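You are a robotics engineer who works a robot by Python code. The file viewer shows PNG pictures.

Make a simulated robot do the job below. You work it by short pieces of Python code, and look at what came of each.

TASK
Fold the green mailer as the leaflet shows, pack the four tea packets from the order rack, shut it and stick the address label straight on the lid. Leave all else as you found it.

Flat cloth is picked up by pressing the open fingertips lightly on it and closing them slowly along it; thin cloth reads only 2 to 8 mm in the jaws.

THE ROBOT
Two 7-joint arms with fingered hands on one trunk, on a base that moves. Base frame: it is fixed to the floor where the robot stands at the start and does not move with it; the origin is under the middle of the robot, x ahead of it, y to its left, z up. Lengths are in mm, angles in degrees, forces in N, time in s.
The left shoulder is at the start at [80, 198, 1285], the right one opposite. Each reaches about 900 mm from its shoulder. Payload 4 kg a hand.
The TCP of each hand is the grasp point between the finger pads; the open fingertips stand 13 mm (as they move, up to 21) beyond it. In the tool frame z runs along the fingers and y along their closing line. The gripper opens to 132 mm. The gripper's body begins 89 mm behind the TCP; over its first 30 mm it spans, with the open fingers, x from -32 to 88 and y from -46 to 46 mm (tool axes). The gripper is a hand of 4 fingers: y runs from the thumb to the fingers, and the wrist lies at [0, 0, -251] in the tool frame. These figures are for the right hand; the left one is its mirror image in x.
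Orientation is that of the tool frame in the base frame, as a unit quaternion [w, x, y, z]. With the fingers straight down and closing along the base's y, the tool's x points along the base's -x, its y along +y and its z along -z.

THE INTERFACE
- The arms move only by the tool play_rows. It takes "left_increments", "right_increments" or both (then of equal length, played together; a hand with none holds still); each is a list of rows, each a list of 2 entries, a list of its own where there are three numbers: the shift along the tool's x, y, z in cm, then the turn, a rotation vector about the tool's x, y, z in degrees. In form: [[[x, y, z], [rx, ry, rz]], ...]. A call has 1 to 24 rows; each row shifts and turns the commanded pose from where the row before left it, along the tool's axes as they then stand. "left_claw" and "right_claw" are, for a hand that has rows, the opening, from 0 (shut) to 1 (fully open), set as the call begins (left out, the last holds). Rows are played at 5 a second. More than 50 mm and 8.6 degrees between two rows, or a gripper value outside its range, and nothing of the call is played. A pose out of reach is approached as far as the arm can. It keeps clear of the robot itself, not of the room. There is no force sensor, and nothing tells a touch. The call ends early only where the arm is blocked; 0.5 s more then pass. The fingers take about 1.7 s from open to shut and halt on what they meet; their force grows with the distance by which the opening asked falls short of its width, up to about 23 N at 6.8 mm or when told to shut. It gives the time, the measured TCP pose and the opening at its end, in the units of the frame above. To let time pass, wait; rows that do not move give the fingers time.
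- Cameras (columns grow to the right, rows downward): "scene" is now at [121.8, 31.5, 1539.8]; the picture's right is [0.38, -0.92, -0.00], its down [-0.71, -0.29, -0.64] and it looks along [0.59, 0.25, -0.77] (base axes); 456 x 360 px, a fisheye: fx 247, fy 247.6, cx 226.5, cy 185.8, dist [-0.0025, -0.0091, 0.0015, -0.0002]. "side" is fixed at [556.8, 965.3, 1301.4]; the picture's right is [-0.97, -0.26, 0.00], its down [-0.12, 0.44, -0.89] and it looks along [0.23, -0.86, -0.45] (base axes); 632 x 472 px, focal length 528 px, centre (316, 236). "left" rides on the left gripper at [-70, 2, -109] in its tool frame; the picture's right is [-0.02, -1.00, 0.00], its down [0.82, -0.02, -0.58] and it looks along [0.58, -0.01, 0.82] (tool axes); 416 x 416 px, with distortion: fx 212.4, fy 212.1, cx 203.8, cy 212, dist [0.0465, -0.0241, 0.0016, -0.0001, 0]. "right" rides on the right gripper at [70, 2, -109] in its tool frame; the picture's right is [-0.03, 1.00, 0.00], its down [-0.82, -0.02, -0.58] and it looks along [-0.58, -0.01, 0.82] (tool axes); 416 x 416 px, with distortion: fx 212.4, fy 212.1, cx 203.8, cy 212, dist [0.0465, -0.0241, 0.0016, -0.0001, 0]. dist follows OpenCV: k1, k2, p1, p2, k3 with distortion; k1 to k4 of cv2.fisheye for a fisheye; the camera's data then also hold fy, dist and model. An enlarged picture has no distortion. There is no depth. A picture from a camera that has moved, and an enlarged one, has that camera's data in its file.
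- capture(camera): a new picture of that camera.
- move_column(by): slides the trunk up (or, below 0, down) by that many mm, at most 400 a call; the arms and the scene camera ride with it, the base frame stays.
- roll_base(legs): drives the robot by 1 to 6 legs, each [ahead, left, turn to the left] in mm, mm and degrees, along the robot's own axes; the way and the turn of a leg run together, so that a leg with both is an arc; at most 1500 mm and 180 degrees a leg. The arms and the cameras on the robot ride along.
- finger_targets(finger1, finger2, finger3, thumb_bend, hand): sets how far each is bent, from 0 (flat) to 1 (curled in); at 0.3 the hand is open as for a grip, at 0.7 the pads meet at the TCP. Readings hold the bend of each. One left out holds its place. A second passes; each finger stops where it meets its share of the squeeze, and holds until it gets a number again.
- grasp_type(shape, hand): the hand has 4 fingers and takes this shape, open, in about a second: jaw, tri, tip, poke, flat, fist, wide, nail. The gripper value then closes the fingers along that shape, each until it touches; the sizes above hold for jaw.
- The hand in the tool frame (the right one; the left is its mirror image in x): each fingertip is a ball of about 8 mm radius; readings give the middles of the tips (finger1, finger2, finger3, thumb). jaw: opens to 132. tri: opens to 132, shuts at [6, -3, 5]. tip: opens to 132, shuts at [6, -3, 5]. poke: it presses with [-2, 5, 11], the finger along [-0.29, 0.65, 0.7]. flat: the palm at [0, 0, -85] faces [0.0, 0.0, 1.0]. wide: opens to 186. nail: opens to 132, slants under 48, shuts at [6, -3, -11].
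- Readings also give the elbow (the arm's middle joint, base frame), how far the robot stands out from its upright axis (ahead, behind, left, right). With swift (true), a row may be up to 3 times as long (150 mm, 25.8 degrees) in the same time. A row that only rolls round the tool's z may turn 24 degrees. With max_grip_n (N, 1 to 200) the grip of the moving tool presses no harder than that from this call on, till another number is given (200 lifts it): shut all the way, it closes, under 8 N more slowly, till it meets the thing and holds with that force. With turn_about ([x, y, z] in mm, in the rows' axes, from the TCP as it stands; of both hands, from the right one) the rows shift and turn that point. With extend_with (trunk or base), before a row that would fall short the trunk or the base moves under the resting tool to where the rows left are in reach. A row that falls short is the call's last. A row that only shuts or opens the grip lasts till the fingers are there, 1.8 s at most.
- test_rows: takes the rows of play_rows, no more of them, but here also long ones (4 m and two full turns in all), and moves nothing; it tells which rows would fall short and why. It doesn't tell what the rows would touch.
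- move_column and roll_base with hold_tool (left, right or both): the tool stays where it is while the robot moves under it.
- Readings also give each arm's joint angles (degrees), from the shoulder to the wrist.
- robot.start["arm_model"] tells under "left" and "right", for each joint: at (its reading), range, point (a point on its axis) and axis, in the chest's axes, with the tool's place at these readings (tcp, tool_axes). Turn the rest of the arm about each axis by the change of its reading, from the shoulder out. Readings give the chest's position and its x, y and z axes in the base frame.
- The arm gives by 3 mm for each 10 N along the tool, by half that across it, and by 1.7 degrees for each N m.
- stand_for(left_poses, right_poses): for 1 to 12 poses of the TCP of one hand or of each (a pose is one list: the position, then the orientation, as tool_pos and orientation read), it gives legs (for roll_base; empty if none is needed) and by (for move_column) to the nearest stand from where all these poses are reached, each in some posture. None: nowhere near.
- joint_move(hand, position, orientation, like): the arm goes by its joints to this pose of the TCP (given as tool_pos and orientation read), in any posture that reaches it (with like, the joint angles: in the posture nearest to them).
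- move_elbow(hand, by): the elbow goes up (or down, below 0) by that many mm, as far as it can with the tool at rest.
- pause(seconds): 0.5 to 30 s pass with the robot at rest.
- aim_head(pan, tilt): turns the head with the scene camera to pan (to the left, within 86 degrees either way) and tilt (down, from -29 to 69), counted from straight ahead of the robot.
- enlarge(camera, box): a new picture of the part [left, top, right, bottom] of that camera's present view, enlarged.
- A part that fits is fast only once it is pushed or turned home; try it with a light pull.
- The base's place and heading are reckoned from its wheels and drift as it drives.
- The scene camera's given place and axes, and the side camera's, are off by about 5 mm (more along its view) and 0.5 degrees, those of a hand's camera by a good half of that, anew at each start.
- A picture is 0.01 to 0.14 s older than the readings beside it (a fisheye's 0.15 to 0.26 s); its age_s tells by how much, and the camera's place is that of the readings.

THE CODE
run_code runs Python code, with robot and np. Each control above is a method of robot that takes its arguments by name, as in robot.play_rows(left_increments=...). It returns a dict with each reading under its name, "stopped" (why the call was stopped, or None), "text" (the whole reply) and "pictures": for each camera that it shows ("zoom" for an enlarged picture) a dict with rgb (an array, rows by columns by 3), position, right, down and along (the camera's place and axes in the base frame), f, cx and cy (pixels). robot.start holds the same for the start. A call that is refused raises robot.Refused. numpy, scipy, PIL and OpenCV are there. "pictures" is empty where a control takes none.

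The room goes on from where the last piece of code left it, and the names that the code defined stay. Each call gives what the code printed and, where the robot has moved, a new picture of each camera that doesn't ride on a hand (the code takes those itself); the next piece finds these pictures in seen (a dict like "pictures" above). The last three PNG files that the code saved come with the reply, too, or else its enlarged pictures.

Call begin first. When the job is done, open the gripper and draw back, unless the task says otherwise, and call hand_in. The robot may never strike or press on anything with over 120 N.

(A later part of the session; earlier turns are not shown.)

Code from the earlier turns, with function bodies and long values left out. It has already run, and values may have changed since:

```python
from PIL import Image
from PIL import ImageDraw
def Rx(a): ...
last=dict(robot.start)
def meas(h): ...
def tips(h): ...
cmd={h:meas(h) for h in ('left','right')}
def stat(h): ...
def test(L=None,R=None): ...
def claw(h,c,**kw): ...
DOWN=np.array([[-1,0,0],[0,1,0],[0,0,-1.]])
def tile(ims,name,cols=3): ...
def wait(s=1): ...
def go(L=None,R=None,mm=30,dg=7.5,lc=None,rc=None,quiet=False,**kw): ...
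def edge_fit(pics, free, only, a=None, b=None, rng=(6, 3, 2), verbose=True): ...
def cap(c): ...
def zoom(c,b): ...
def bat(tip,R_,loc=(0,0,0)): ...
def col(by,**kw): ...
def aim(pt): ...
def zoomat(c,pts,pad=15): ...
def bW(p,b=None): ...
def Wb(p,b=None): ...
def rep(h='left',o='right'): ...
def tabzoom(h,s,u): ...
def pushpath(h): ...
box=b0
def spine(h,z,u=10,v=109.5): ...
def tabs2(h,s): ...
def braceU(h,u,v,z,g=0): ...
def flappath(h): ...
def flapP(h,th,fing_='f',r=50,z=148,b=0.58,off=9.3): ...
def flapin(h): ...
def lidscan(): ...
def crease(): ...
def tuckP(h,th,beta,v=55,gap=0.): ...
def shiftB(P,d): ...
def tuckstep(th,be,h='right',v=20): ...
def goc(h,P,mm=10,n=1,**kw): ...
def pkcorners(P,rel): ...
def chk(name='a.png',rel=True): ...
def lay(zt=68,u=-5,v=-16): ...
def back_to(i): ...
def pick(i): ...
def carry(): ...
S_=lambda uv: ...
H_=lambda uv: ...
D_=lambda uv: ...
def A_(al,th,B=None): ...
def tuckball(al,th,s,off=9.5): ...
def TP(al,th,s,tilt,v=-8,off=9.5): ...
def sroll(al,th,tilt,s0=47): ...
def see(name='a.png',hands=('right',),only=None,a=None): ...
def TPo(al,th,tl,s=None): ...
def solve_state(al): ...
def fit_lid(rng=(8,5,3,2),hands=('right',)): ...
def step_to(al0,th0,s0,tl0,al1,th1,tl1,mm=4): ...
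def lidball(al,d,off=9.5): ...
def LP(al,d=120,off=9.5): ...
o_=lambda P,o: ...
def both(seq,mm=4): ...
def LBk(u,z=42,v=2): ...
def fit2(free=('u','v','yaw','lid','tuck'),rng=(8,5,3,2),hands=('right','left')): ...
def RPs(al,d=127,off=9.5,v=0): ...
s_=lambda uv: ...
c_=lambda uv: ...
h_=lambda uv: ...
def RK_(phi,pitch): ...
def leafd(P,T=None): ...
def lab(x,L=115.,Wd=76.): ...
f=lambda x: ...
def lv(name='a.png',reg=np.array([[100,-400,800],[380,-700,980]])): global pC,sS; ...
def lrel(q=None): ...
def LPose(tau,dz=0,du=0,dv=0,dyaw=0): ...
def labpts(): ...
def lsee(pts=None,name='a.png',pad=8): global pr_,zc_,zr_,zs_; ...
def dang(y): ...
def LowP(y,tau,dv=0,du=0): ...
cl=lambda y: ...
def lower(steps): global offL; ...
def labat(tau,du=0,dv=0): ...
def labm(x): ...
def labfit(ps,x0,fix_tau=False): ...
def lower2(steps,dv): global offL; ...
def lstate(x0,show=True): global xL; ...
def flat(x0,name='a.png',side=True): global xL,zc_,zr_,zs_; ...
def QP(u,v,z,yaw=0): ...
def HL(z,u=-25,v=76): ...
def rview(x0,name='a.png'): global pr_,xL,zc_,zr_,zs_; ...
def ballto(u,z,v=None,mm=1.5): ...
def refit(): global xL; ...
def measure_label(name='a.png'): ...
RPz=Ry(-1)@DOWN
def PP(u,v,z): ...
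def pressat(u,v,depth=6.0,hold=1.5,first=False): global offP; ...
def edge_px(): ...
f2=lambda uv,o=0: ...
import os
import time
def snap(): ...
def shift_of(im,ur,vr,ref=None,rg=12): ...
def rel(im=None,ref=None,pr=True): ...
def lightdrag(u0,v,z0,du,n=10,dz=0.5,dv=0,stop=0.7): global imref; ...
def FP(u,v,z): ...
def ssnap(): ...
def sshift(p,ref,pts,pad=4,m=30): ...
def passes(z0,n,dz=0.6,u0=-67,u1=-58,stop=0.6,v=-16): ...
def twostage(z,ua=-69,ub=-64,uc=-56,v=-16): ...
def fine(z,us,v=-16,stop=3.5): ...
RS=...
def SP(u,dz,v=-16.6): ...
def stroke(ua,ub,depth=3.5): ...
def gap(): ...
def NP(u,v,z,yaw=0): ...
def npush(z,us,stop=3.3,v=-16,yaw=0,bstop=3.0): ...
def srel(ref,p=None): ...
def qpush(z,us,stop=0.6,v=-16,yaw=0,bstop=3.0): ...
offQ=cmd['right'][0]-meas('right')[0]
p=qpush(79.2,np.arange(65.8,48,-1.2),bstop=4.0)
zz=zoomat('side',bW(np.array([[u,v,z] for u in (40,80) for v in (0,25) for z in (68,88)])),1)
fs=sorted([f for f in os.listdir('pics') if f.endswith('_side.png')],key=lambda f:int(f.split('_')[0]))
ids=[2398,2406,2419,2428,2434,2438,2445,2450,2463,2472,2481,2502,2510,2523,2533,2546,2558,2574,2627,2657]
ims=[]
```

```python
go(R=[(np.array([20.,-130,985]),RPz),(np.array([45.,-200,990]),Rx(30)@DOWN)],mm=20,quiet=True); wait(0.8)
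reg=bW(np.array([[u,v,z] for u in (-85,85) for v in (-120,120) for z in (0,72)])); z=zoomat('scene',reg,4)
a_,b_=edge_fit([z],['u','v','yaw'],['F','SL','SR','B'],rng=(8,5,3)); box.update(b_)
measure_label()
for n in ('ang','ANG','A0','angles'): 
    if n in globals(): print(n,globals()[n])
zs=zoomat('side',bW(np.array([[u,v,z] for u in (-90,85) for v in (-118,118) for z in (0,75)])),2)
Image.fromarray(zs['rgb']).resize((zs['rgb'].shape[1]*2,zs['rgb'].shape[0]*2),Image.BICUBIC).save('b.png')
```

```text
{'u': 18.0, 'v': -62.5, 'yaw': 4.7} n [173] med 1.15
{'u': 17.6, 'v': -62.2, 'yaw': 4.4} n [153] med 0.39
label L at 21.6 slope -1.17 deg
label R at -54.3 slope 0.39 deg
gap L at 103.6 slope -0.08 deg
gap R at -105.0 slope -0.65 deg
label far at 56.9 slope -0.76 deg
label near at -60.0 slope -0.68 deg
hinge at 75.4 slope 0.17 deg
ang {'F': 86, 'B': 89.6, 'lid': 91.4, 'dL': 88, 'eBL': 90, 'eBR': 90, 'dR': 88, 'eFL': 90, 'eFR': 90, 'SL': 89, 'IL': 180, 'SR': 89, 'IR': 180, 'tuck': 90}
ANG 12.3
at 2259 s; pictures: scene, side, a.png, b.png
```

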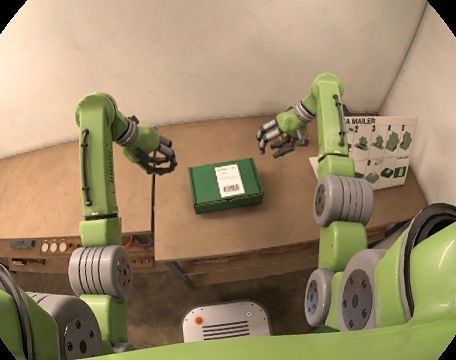

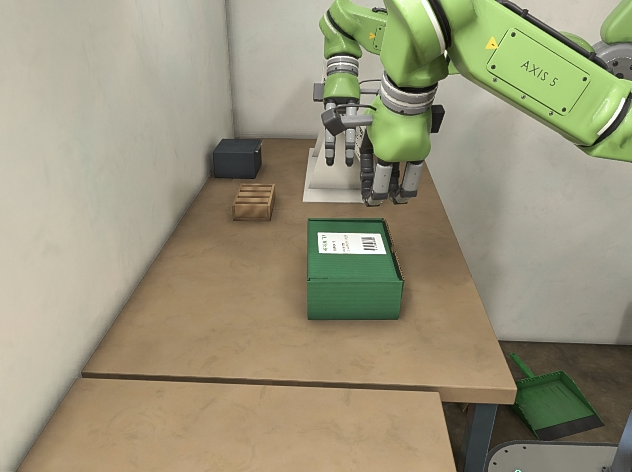

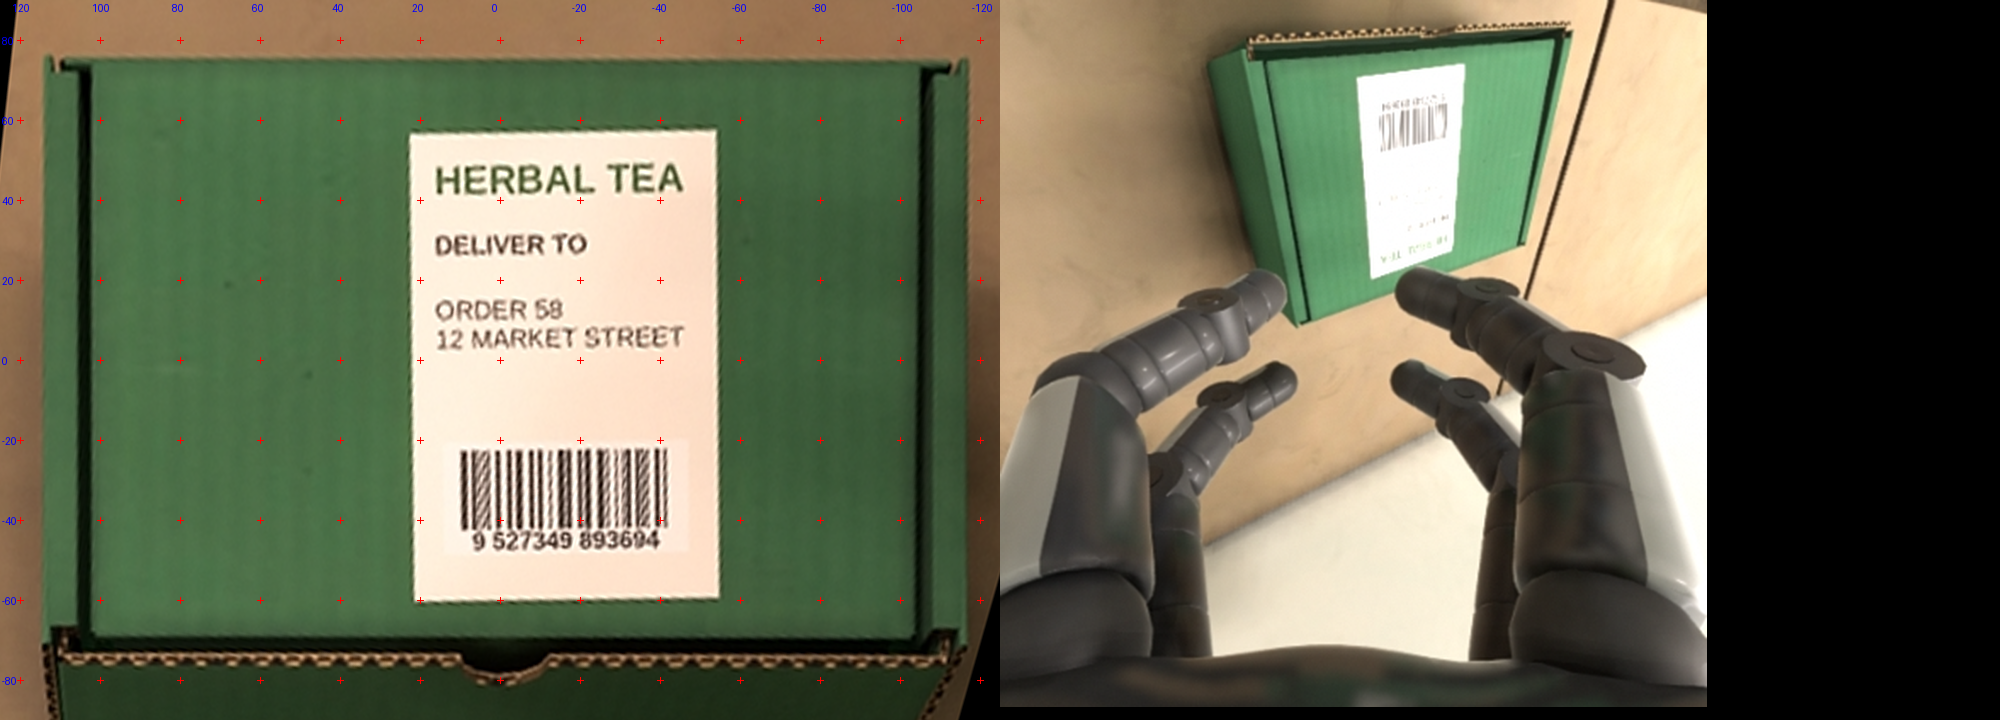

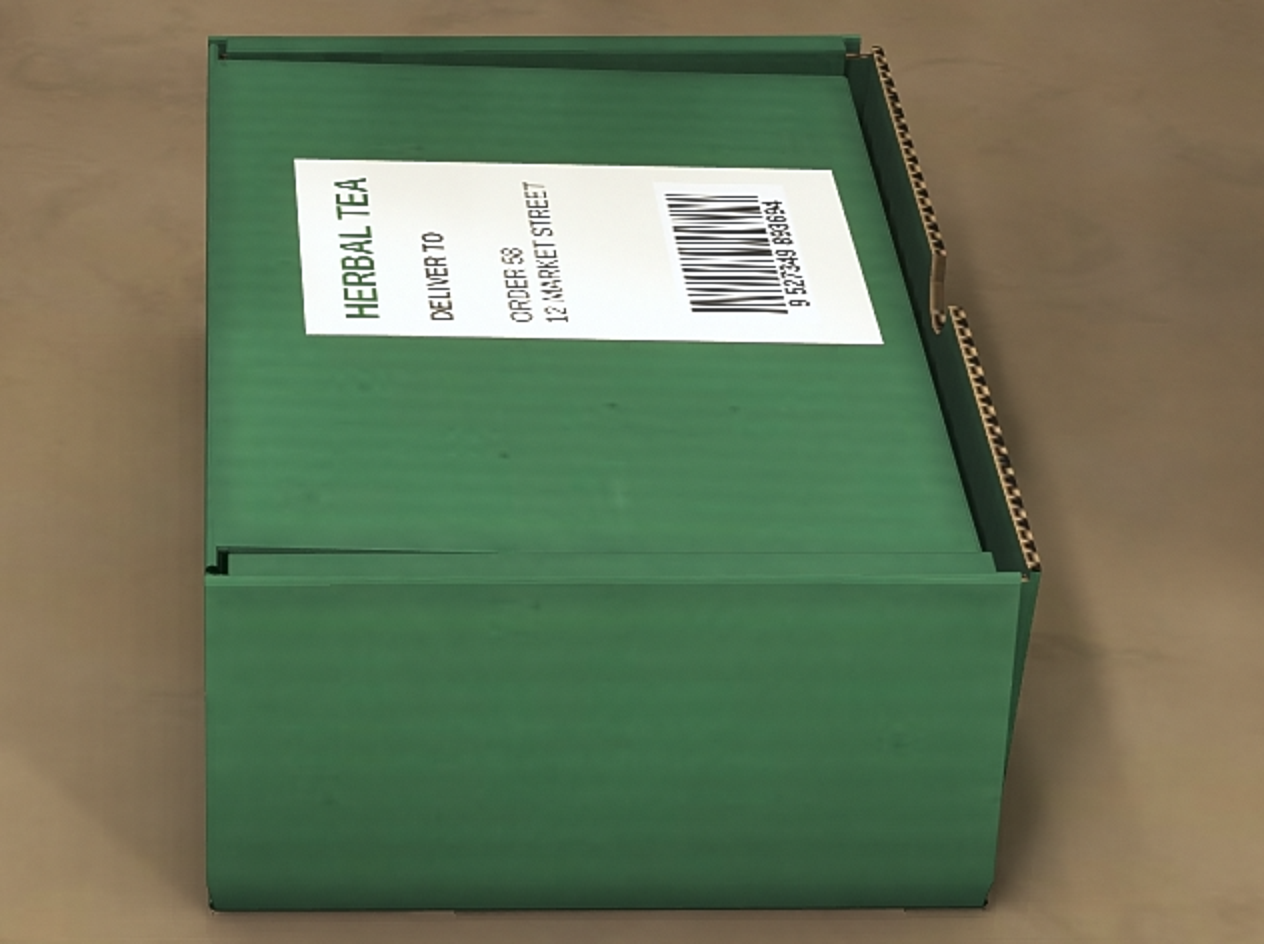

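```python
go(R=[(np.array([30.,-110,985]),RPz),SP(30,40)],mm=20,rc=0.30,quiet=True); wait(0.5)
goc('right',SP(30,10),mm=8); wait(0.6)
offS=cmd['right'][0]-meas('right')[0]; offS[2]=0
for u in (30,-32,-1):
    go(R=[o_(SP(u,10),offS)],mm=10,quiet=True); wait(0.5)
    go(R=[o_(SP(u,3),offS)],mm=3,quiet=True); go(R=[o_(SP(u,-5),offS)],mm=1.5,quiet=True); wait(3)
    print(u,np.round(Wb(tips('right')),1).tolist(),'give %.1f'%(meas('right')[0][2]-cmd['right'][0][2]))
    go(R=[o_(SP(u,2),offS)],mm=1.5,quiet=True); go(R=[o_(SP(u,10),offS)],mm=4,quiet=True)
go(R=[o_(SP(-1,70),offS)],mm=12,quiet=True)
go(R=[(np.array([20.,-130,985]),None),(np.array([45.,-200,990]),Rx(30)@DOWN)],mm=20,rc=0.26); wait(0.8)
measure_label()
```

```text
right at [ 49.3 -75.8 897.2] resid [ 0.9  0.6 -0.7]
30 [[12.3, 12.0, 80.2], [47.8, 10.4, 82.3], [47.0, -44.2, 82.5], [11.5, -43.7, 79.6]] give 5.4
-32 [[-50.1, 12.8, 78.6], [-14.6, 11.4, 80.9], [-15.3, -43.2, 81.1], [-51.4, -43.3, 78.7]] give 6.1
-1 [[-19.2, 11.2, 78.9], [17.4, 10.3, 81.5], [16.8, -44.3, 81.7], [-18.8, -45.3, 78.5]] give 5.6
right p [  41.2 -202.1  991.1] err [-3.8 -2.1  1.1] rot [-0.   0.2  0.2] open 33.6 t 2296.3
{'u': 17.3, 'v': -61.9, 'yaw': 4.4} n [144] med 0.35
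label L at 21.8 slope -0.54 deg
label R at -54.4 slope 0.35 deg
gap L at 103.7 slope -0.11 deg
gap R at -105.1 slope -0.63 deg
label far at 56.9 slope -0.75 deg
label near at -60.1 slope -0.88 deg
hinge at 75.4 slope 0.18 deg
at 2297 s; pictures: scene, side, a.png
```

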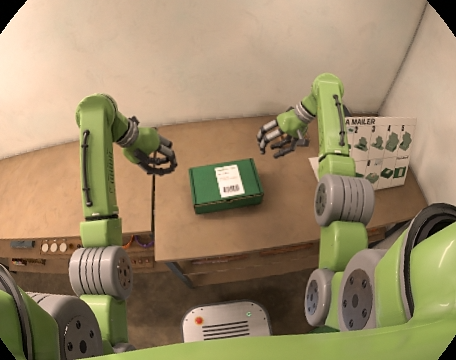

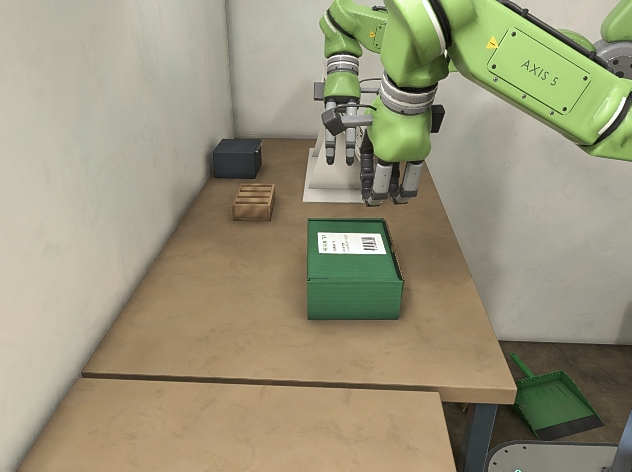

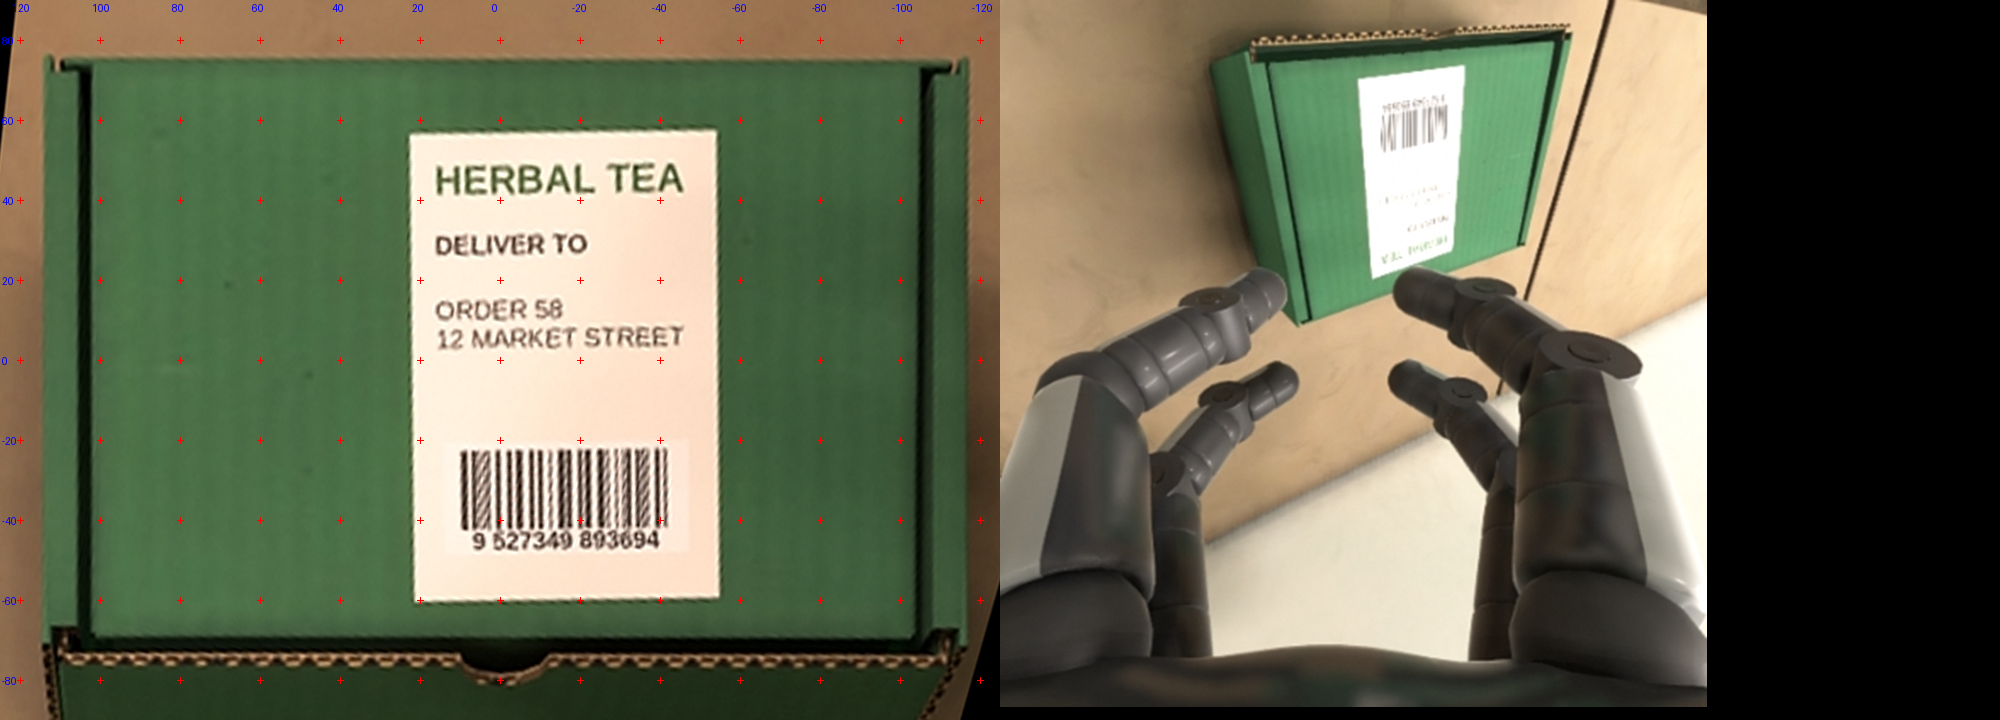

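```python
RT=Rx(15)@RS
print(RT.round(2))
def TP(u,dz,v=-16.3): return bat([u,v,79.3+(u-20)*0.035+dz],RT,[0,74,5.3])
P=TP(0,0); tp=P[0]+np.array([[18,74,5],[-18,74,5],[-18,-74,5],[18,-74,5]])@P[1].T; print(np.round(Wb(tp),1))
r=test(R=[TP(30,70),TP(30,-4),TP(-32,-4)])
go(R=[TP(30,80)],mm=15,rc=1.0,quiet=True); wait(1.0); goc('right',TP(30,12),mm=8); wait(0.6)
print(np.round(Wb(tips('right')),1))
tile([cap('right'),zoomat('side',bW(np.array([[u,v,z] for u in (-90,85) for v in (-190,118) for z in (30,130)])),2)],'a.png',2)
```

```text
[[-1.   0.   0.1]
 [ 0.   1.   0.3]
 [-0.1  0.3 -1. ]]
[[ -18.   -16.1   78. ]
 [  18.   -16.6   79.8]
 [  18.  -159.6   41.5]
 [ -18.  -159.1   39.7]]
every row is in reach
right fingertips at the last pose, as now bent (base frame): [[668.0, 108.0, 864.0], [702.0, 119.0, 866.0], [717.0, 73.0, 853.0], [681.0, 62.0, 850.0]]
right at [  54.  -147.1  879.2] resid [ 0.3  1.4 -0.9]
[[  11.9  -15.    90.9]
 [  48.   -14.9   92.7]
 [  48.8 -158.4   53.6]
 [  12.  -157.1   52.1]]
at 2303 s; pictures: scene, side, a.png
```

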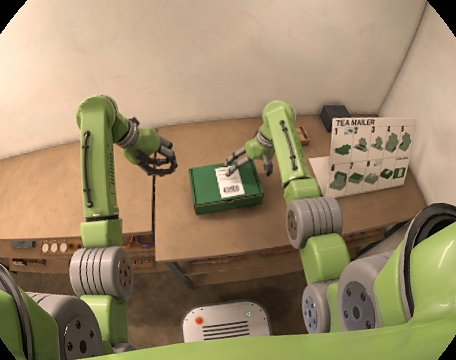

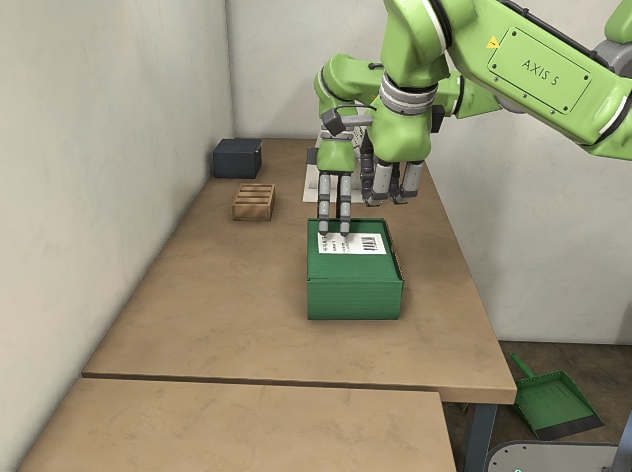

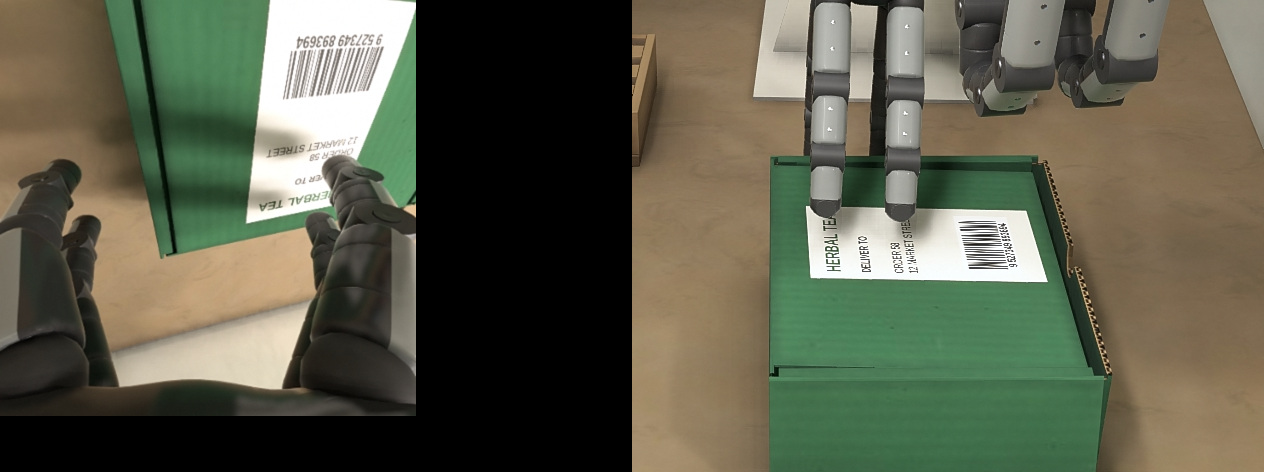

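```python
offT=cmd['right'][0]-meas('right')[0]; offT[2]=0
for u in (30,-32,-1):
    go(R=[o_(TP(u,11),offT)],mm=10,quiet=True); wait(0.5)
    go(R=[o_(TP(u,3),offT)],mm=3,quiet=True); go(R=[o_(TP(u,-5),offT)],mm=1.5,quiet=True); wait(2.5)
    print(u,np.round(Wb(tips('right'))[:2],1).tolist(),'give %.1f'%(meas('right')[0][2]-cmd['right'][0][2]),last['right_bend'])
    go(R=[o_(TP(u,2),offT)],mm=1.5,quiet=True); go(R=[o_(TP(u,11),offT)],mm=4,quiet=True)
go(R=[o_(TP(-1,100),offT)],mm=15,quiet=True)
go(R=[(np.array([45.,-200,1000]),Rx(30)@DOWN)],mm=20); wait(0.8)
measure_label()
```

```text
30 [[11.0, -17.4, 75.1], [47.1, -17.9, 78.3]] give 1.6 [0.29, 0.3, 0.3, 0.3]
-32 [[-50.8, -16.2, 74.2], [-14.1, -17.1, 76.1]] give 1.7 [0.3, 0.3, 0.3, 0.3]
-1 [[-19.2, -15.9, 76.3], [17.2, -16.9, 78.6]] give 3.3 [0.3, 0.3, 0.3, 0.3]
right p [  43.8 -201.3 1001.7] err [-1.2 -1.3  1.7] rot [-0.1  0.  -0. ] open 131.8 t 2333.6
{'u': 17.5, 'v': -62.1, 'yaw': 4.4} n [150] med 0.39
label L at 21.6 slope -1.16 deg
label R at -54.3 slope 0.41 deg
gap L at 103.7 slope 0.02 deg
gap R at -105.0 slope -0.64 deg
label far at 56.9 slope -0.69 deg
label near at -60.0 slope -0.75 deg
hinge at 75.3 slope 0.16 deg
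at 2334 s; pictures: scene, side, a.png
```

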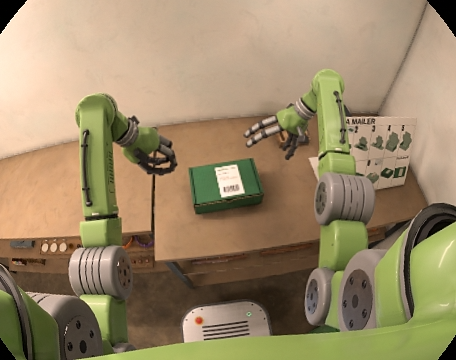

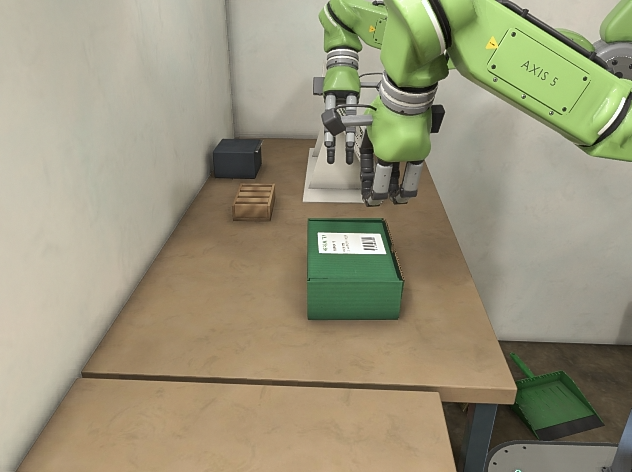

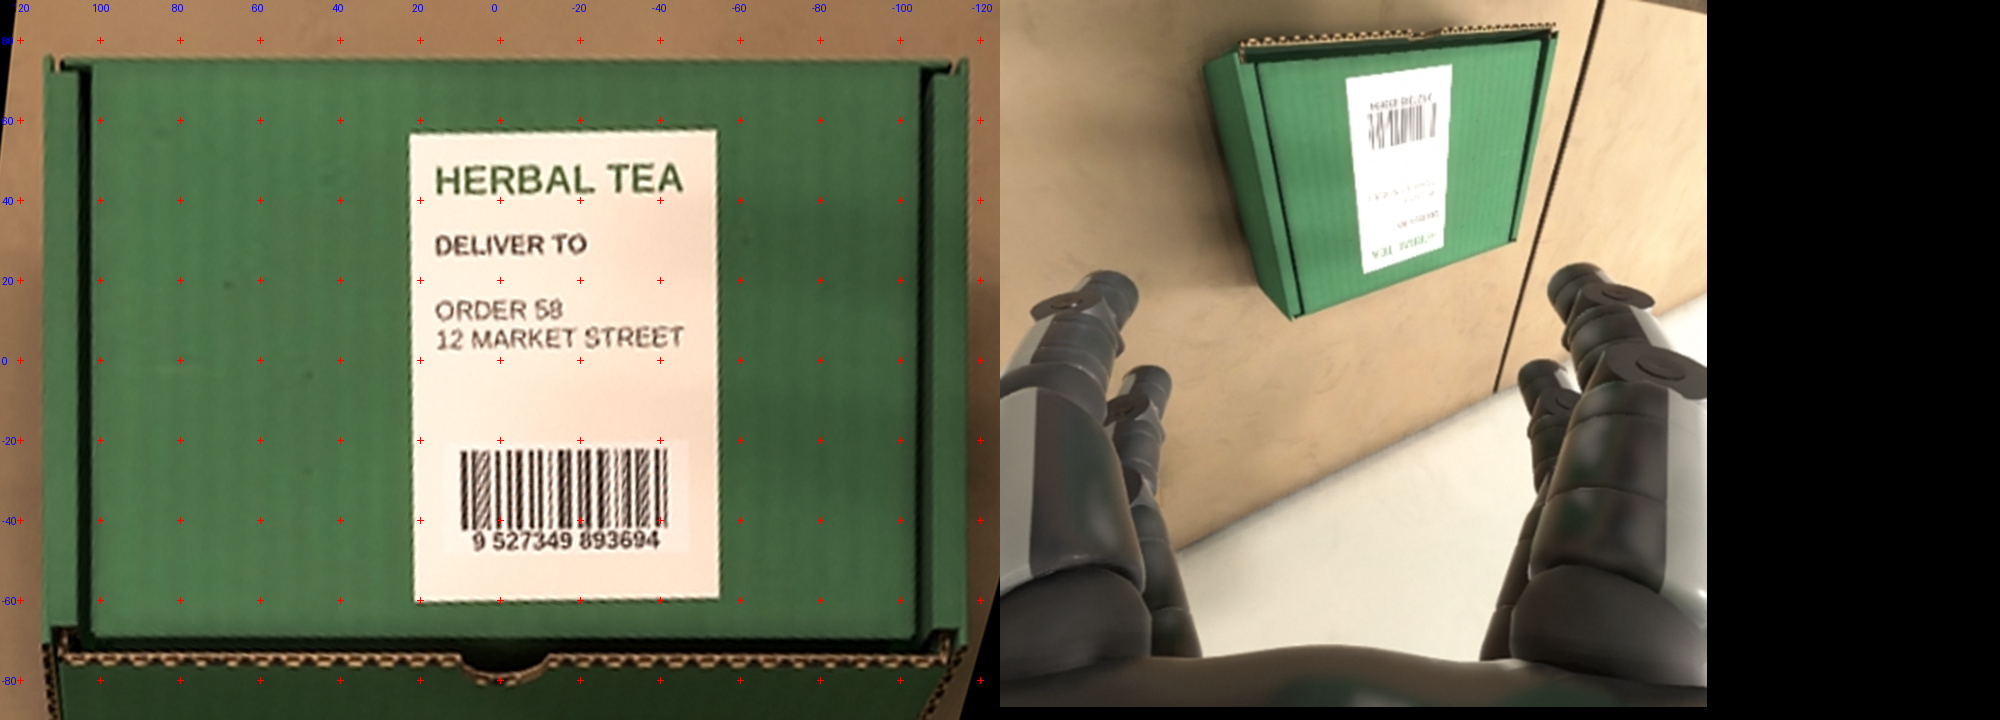

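```python
go(R=[TP(30,90),o_(TP(30,20),offT)],mm=15,quiet=True)
for u in (30,-32,-1):
    go(R=[o_(TP(u,9),offT)],mm=10,quiet=True); wait(0.5)
    go(R=[o_(TP(u,1),offT)],mm=3,quiet=True); go(R=[o_(TP(u,-9),offT)],mm=1.5,quiet=True); wait(2.5)
    print(u,np.round(Wb(tips('right'))[:2],1).tolist(),'give %.1f'%(meas('right')[0][2]-cmd['right'][0][2]),last['right_bend'])
    go(R=[o_(TP(u,0),offT)],mm=1.5,quiet=True); go(R=[o_(TP(u,9),offT)],mm=4,quiet=True)
go(R=[o_(TP(-1,100),offT)],mm=15,quiet=True)
go(R=[(np.array([45.,-200,1000]),Rx(30)@DOWN)],mm=20); wait(0.8)
measure_label()
```

```text
30 [[12.8, -14.9, 75.8], [48.2, -15.8, 77.7]] give 5.2 [0.3, 0.3, 0.3, 0.3]
-32 [[-48.1, -15.2, 73.8], [-12.1, -15.4, 75.4]] give 4.5 [0.3, 0.3, 0.3, 0.3]
-1 [[-18.1, -15.7, 74.2], [18.2, -16.9, 76.6]] give 4.6 [0.3, 0.3, 0.3, 0.3]
right p [  43.3 -200.9 1000.6] err [-1.7 -0.9  0.6] rot [ 0.1 -0.3  0. ] open 131.7 t 2369.6
{'u': 17.5, 'v': -61.8, 'yaw': 4.4} n [144] med 0.34
label L at 21.6 slope -1.18 deg
label R at -54.4 slope 0.40 deg
gap L at 103.5 slope 0.05 deg
gap R at -105.1 slope -0.59 deg
label far at 57.0 slope -0.65 deg
label near at -60.0 slope -0.77 deg
hinge at 75.3 slope 0.17 deg
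at 2370 s; pictures: scene, side, a.png
```

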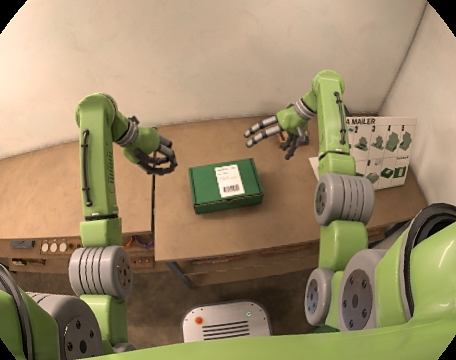

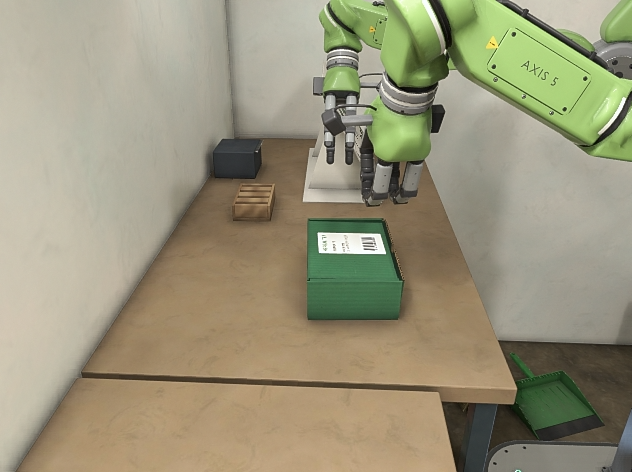

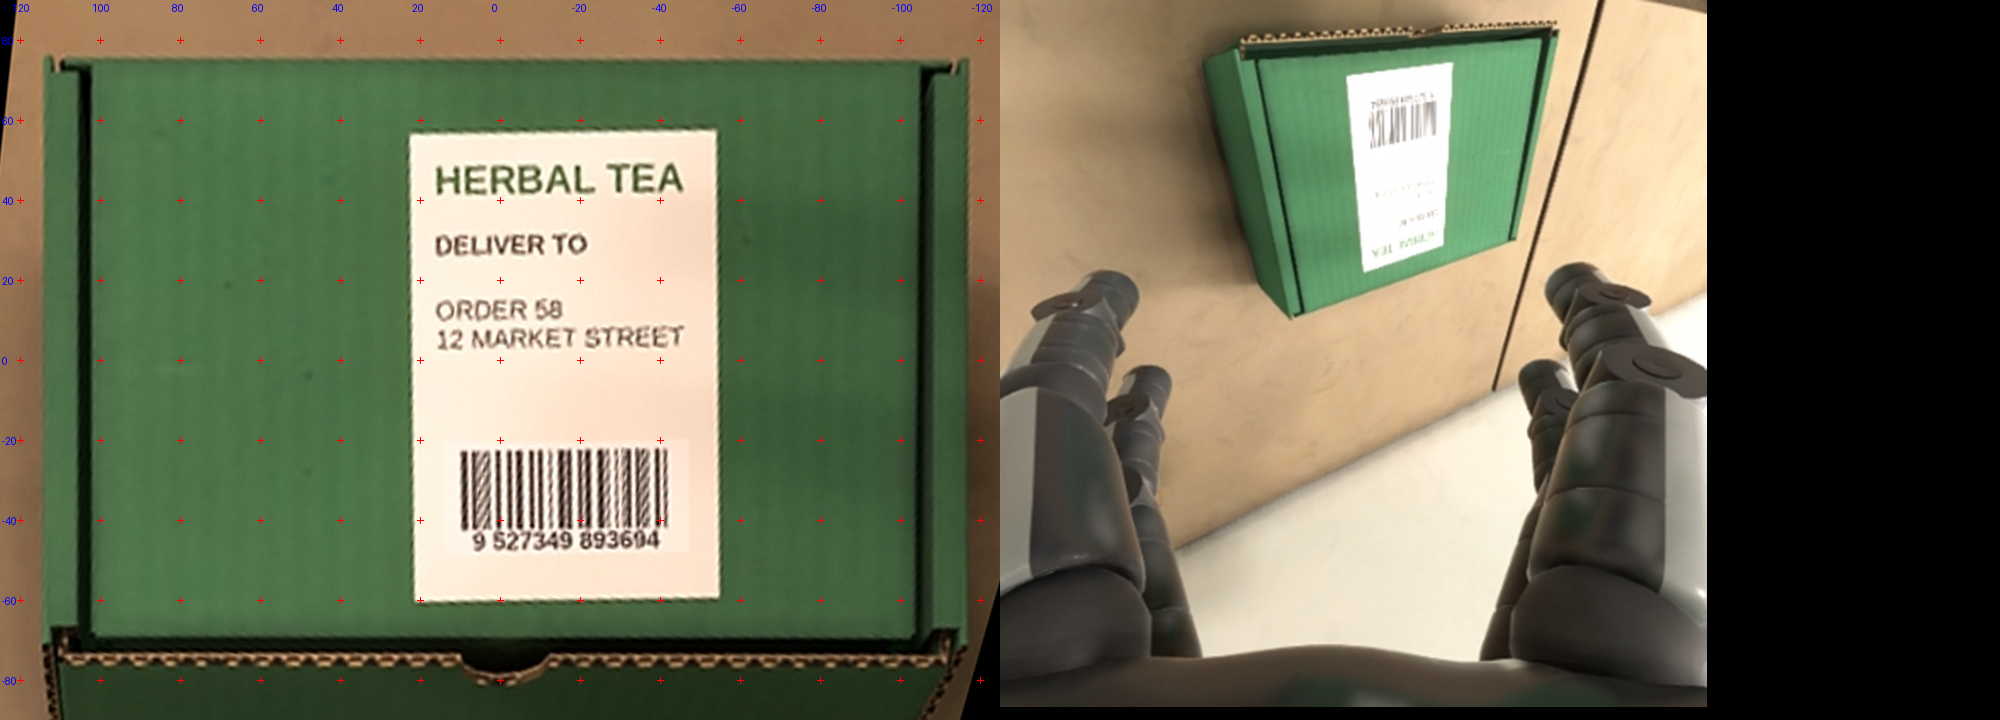

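```python
claw('left',1.0); wait(0.8)
print(last.get('trunk travel left (down, up)'))
col(85)
wait(8)
aim(bW([20,-150,40])); wait(0.8)
stat('left'); stat('right')
s0=robot.start['pictures']['side']; s1=cap('side')
tile([s0,s1],'a.png',2)
zb=zoomat('scene',bW(np.array([[u,v,z] for u in (-90,85) for v in (-125,125) for z in (0,75)])),3)
zs=zoomat('side',bW(np.array([[u,v,z] for u in (-90,85) for v in (-118,118) for z in (0,75)])),4)
zr=zoom('side',[195,50,400,235])
tile([zb,zs,zr],'b.png',3)
```

```text
[-724.0, 116.0]
chest [-524.1   -8.5 1398.2]
left p [ -16.8   92.9 1125.4] err [0.3 0.  0.3] rot [ 0.  -0.1  0. ] open 131.3 t 2385.3
right p [  44.2 -200.6 1086.3] err [0.3 0.  0. ] rot [0. 0. 0.] open 131.7 t 2385.3
at 2385 s; pictures: scene, side, a.png, b.png
```

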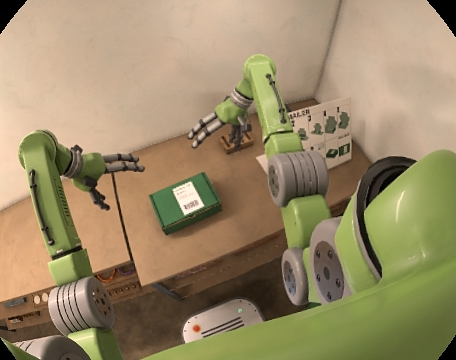

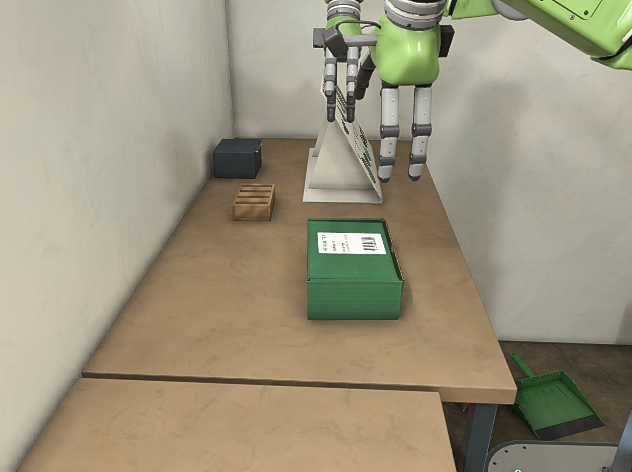

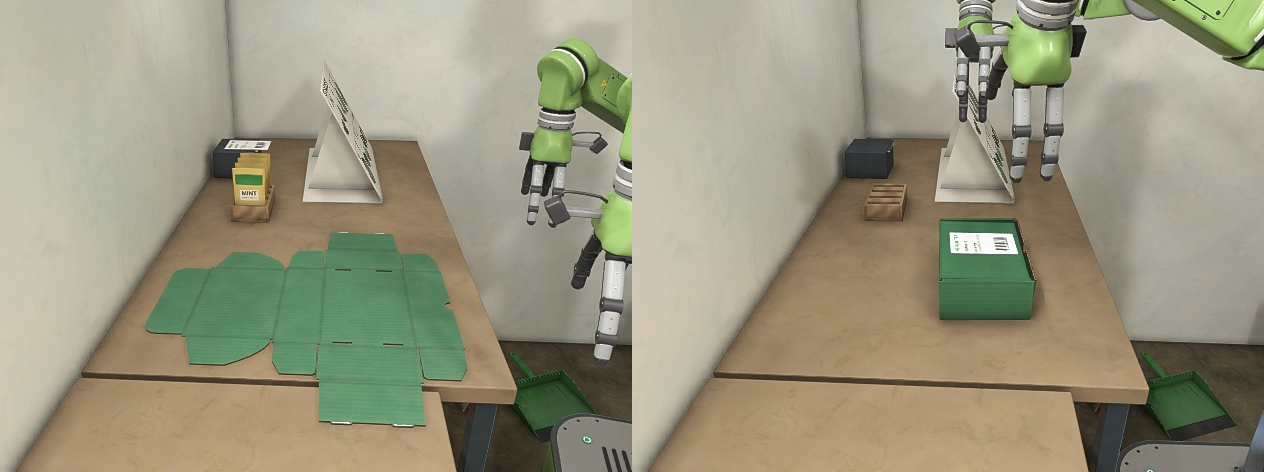

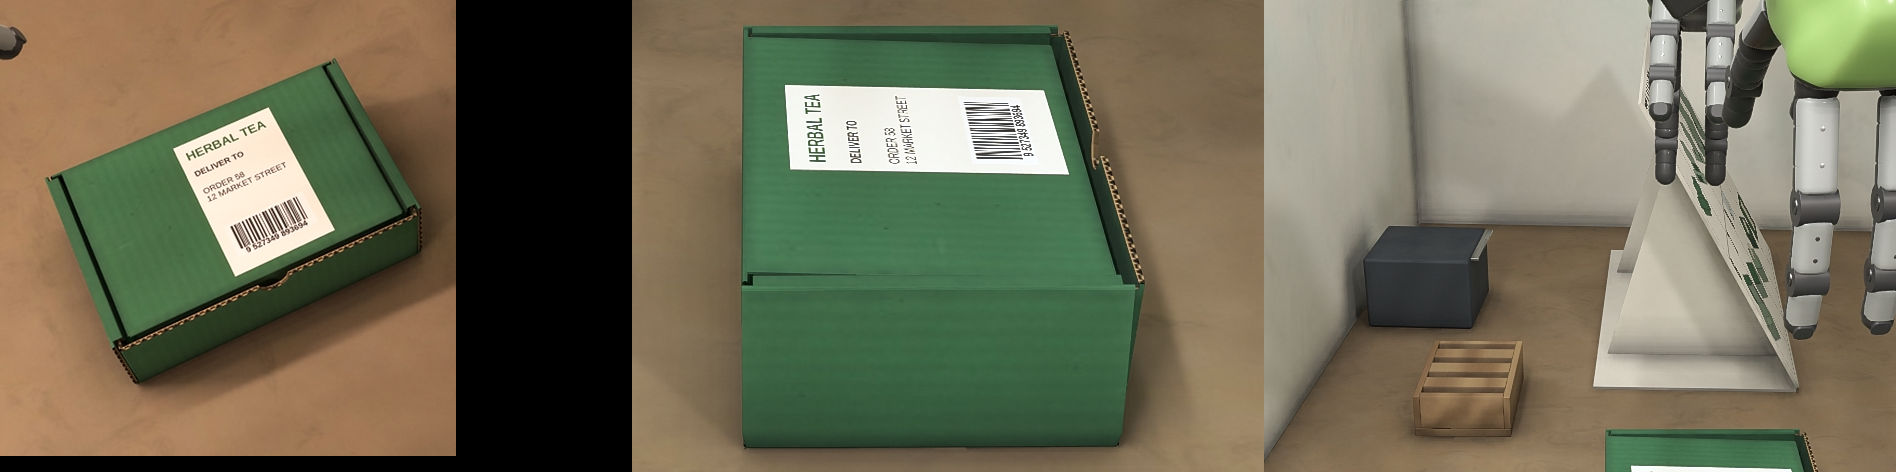

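Request:
hand_in()

```text
Handed in.
```

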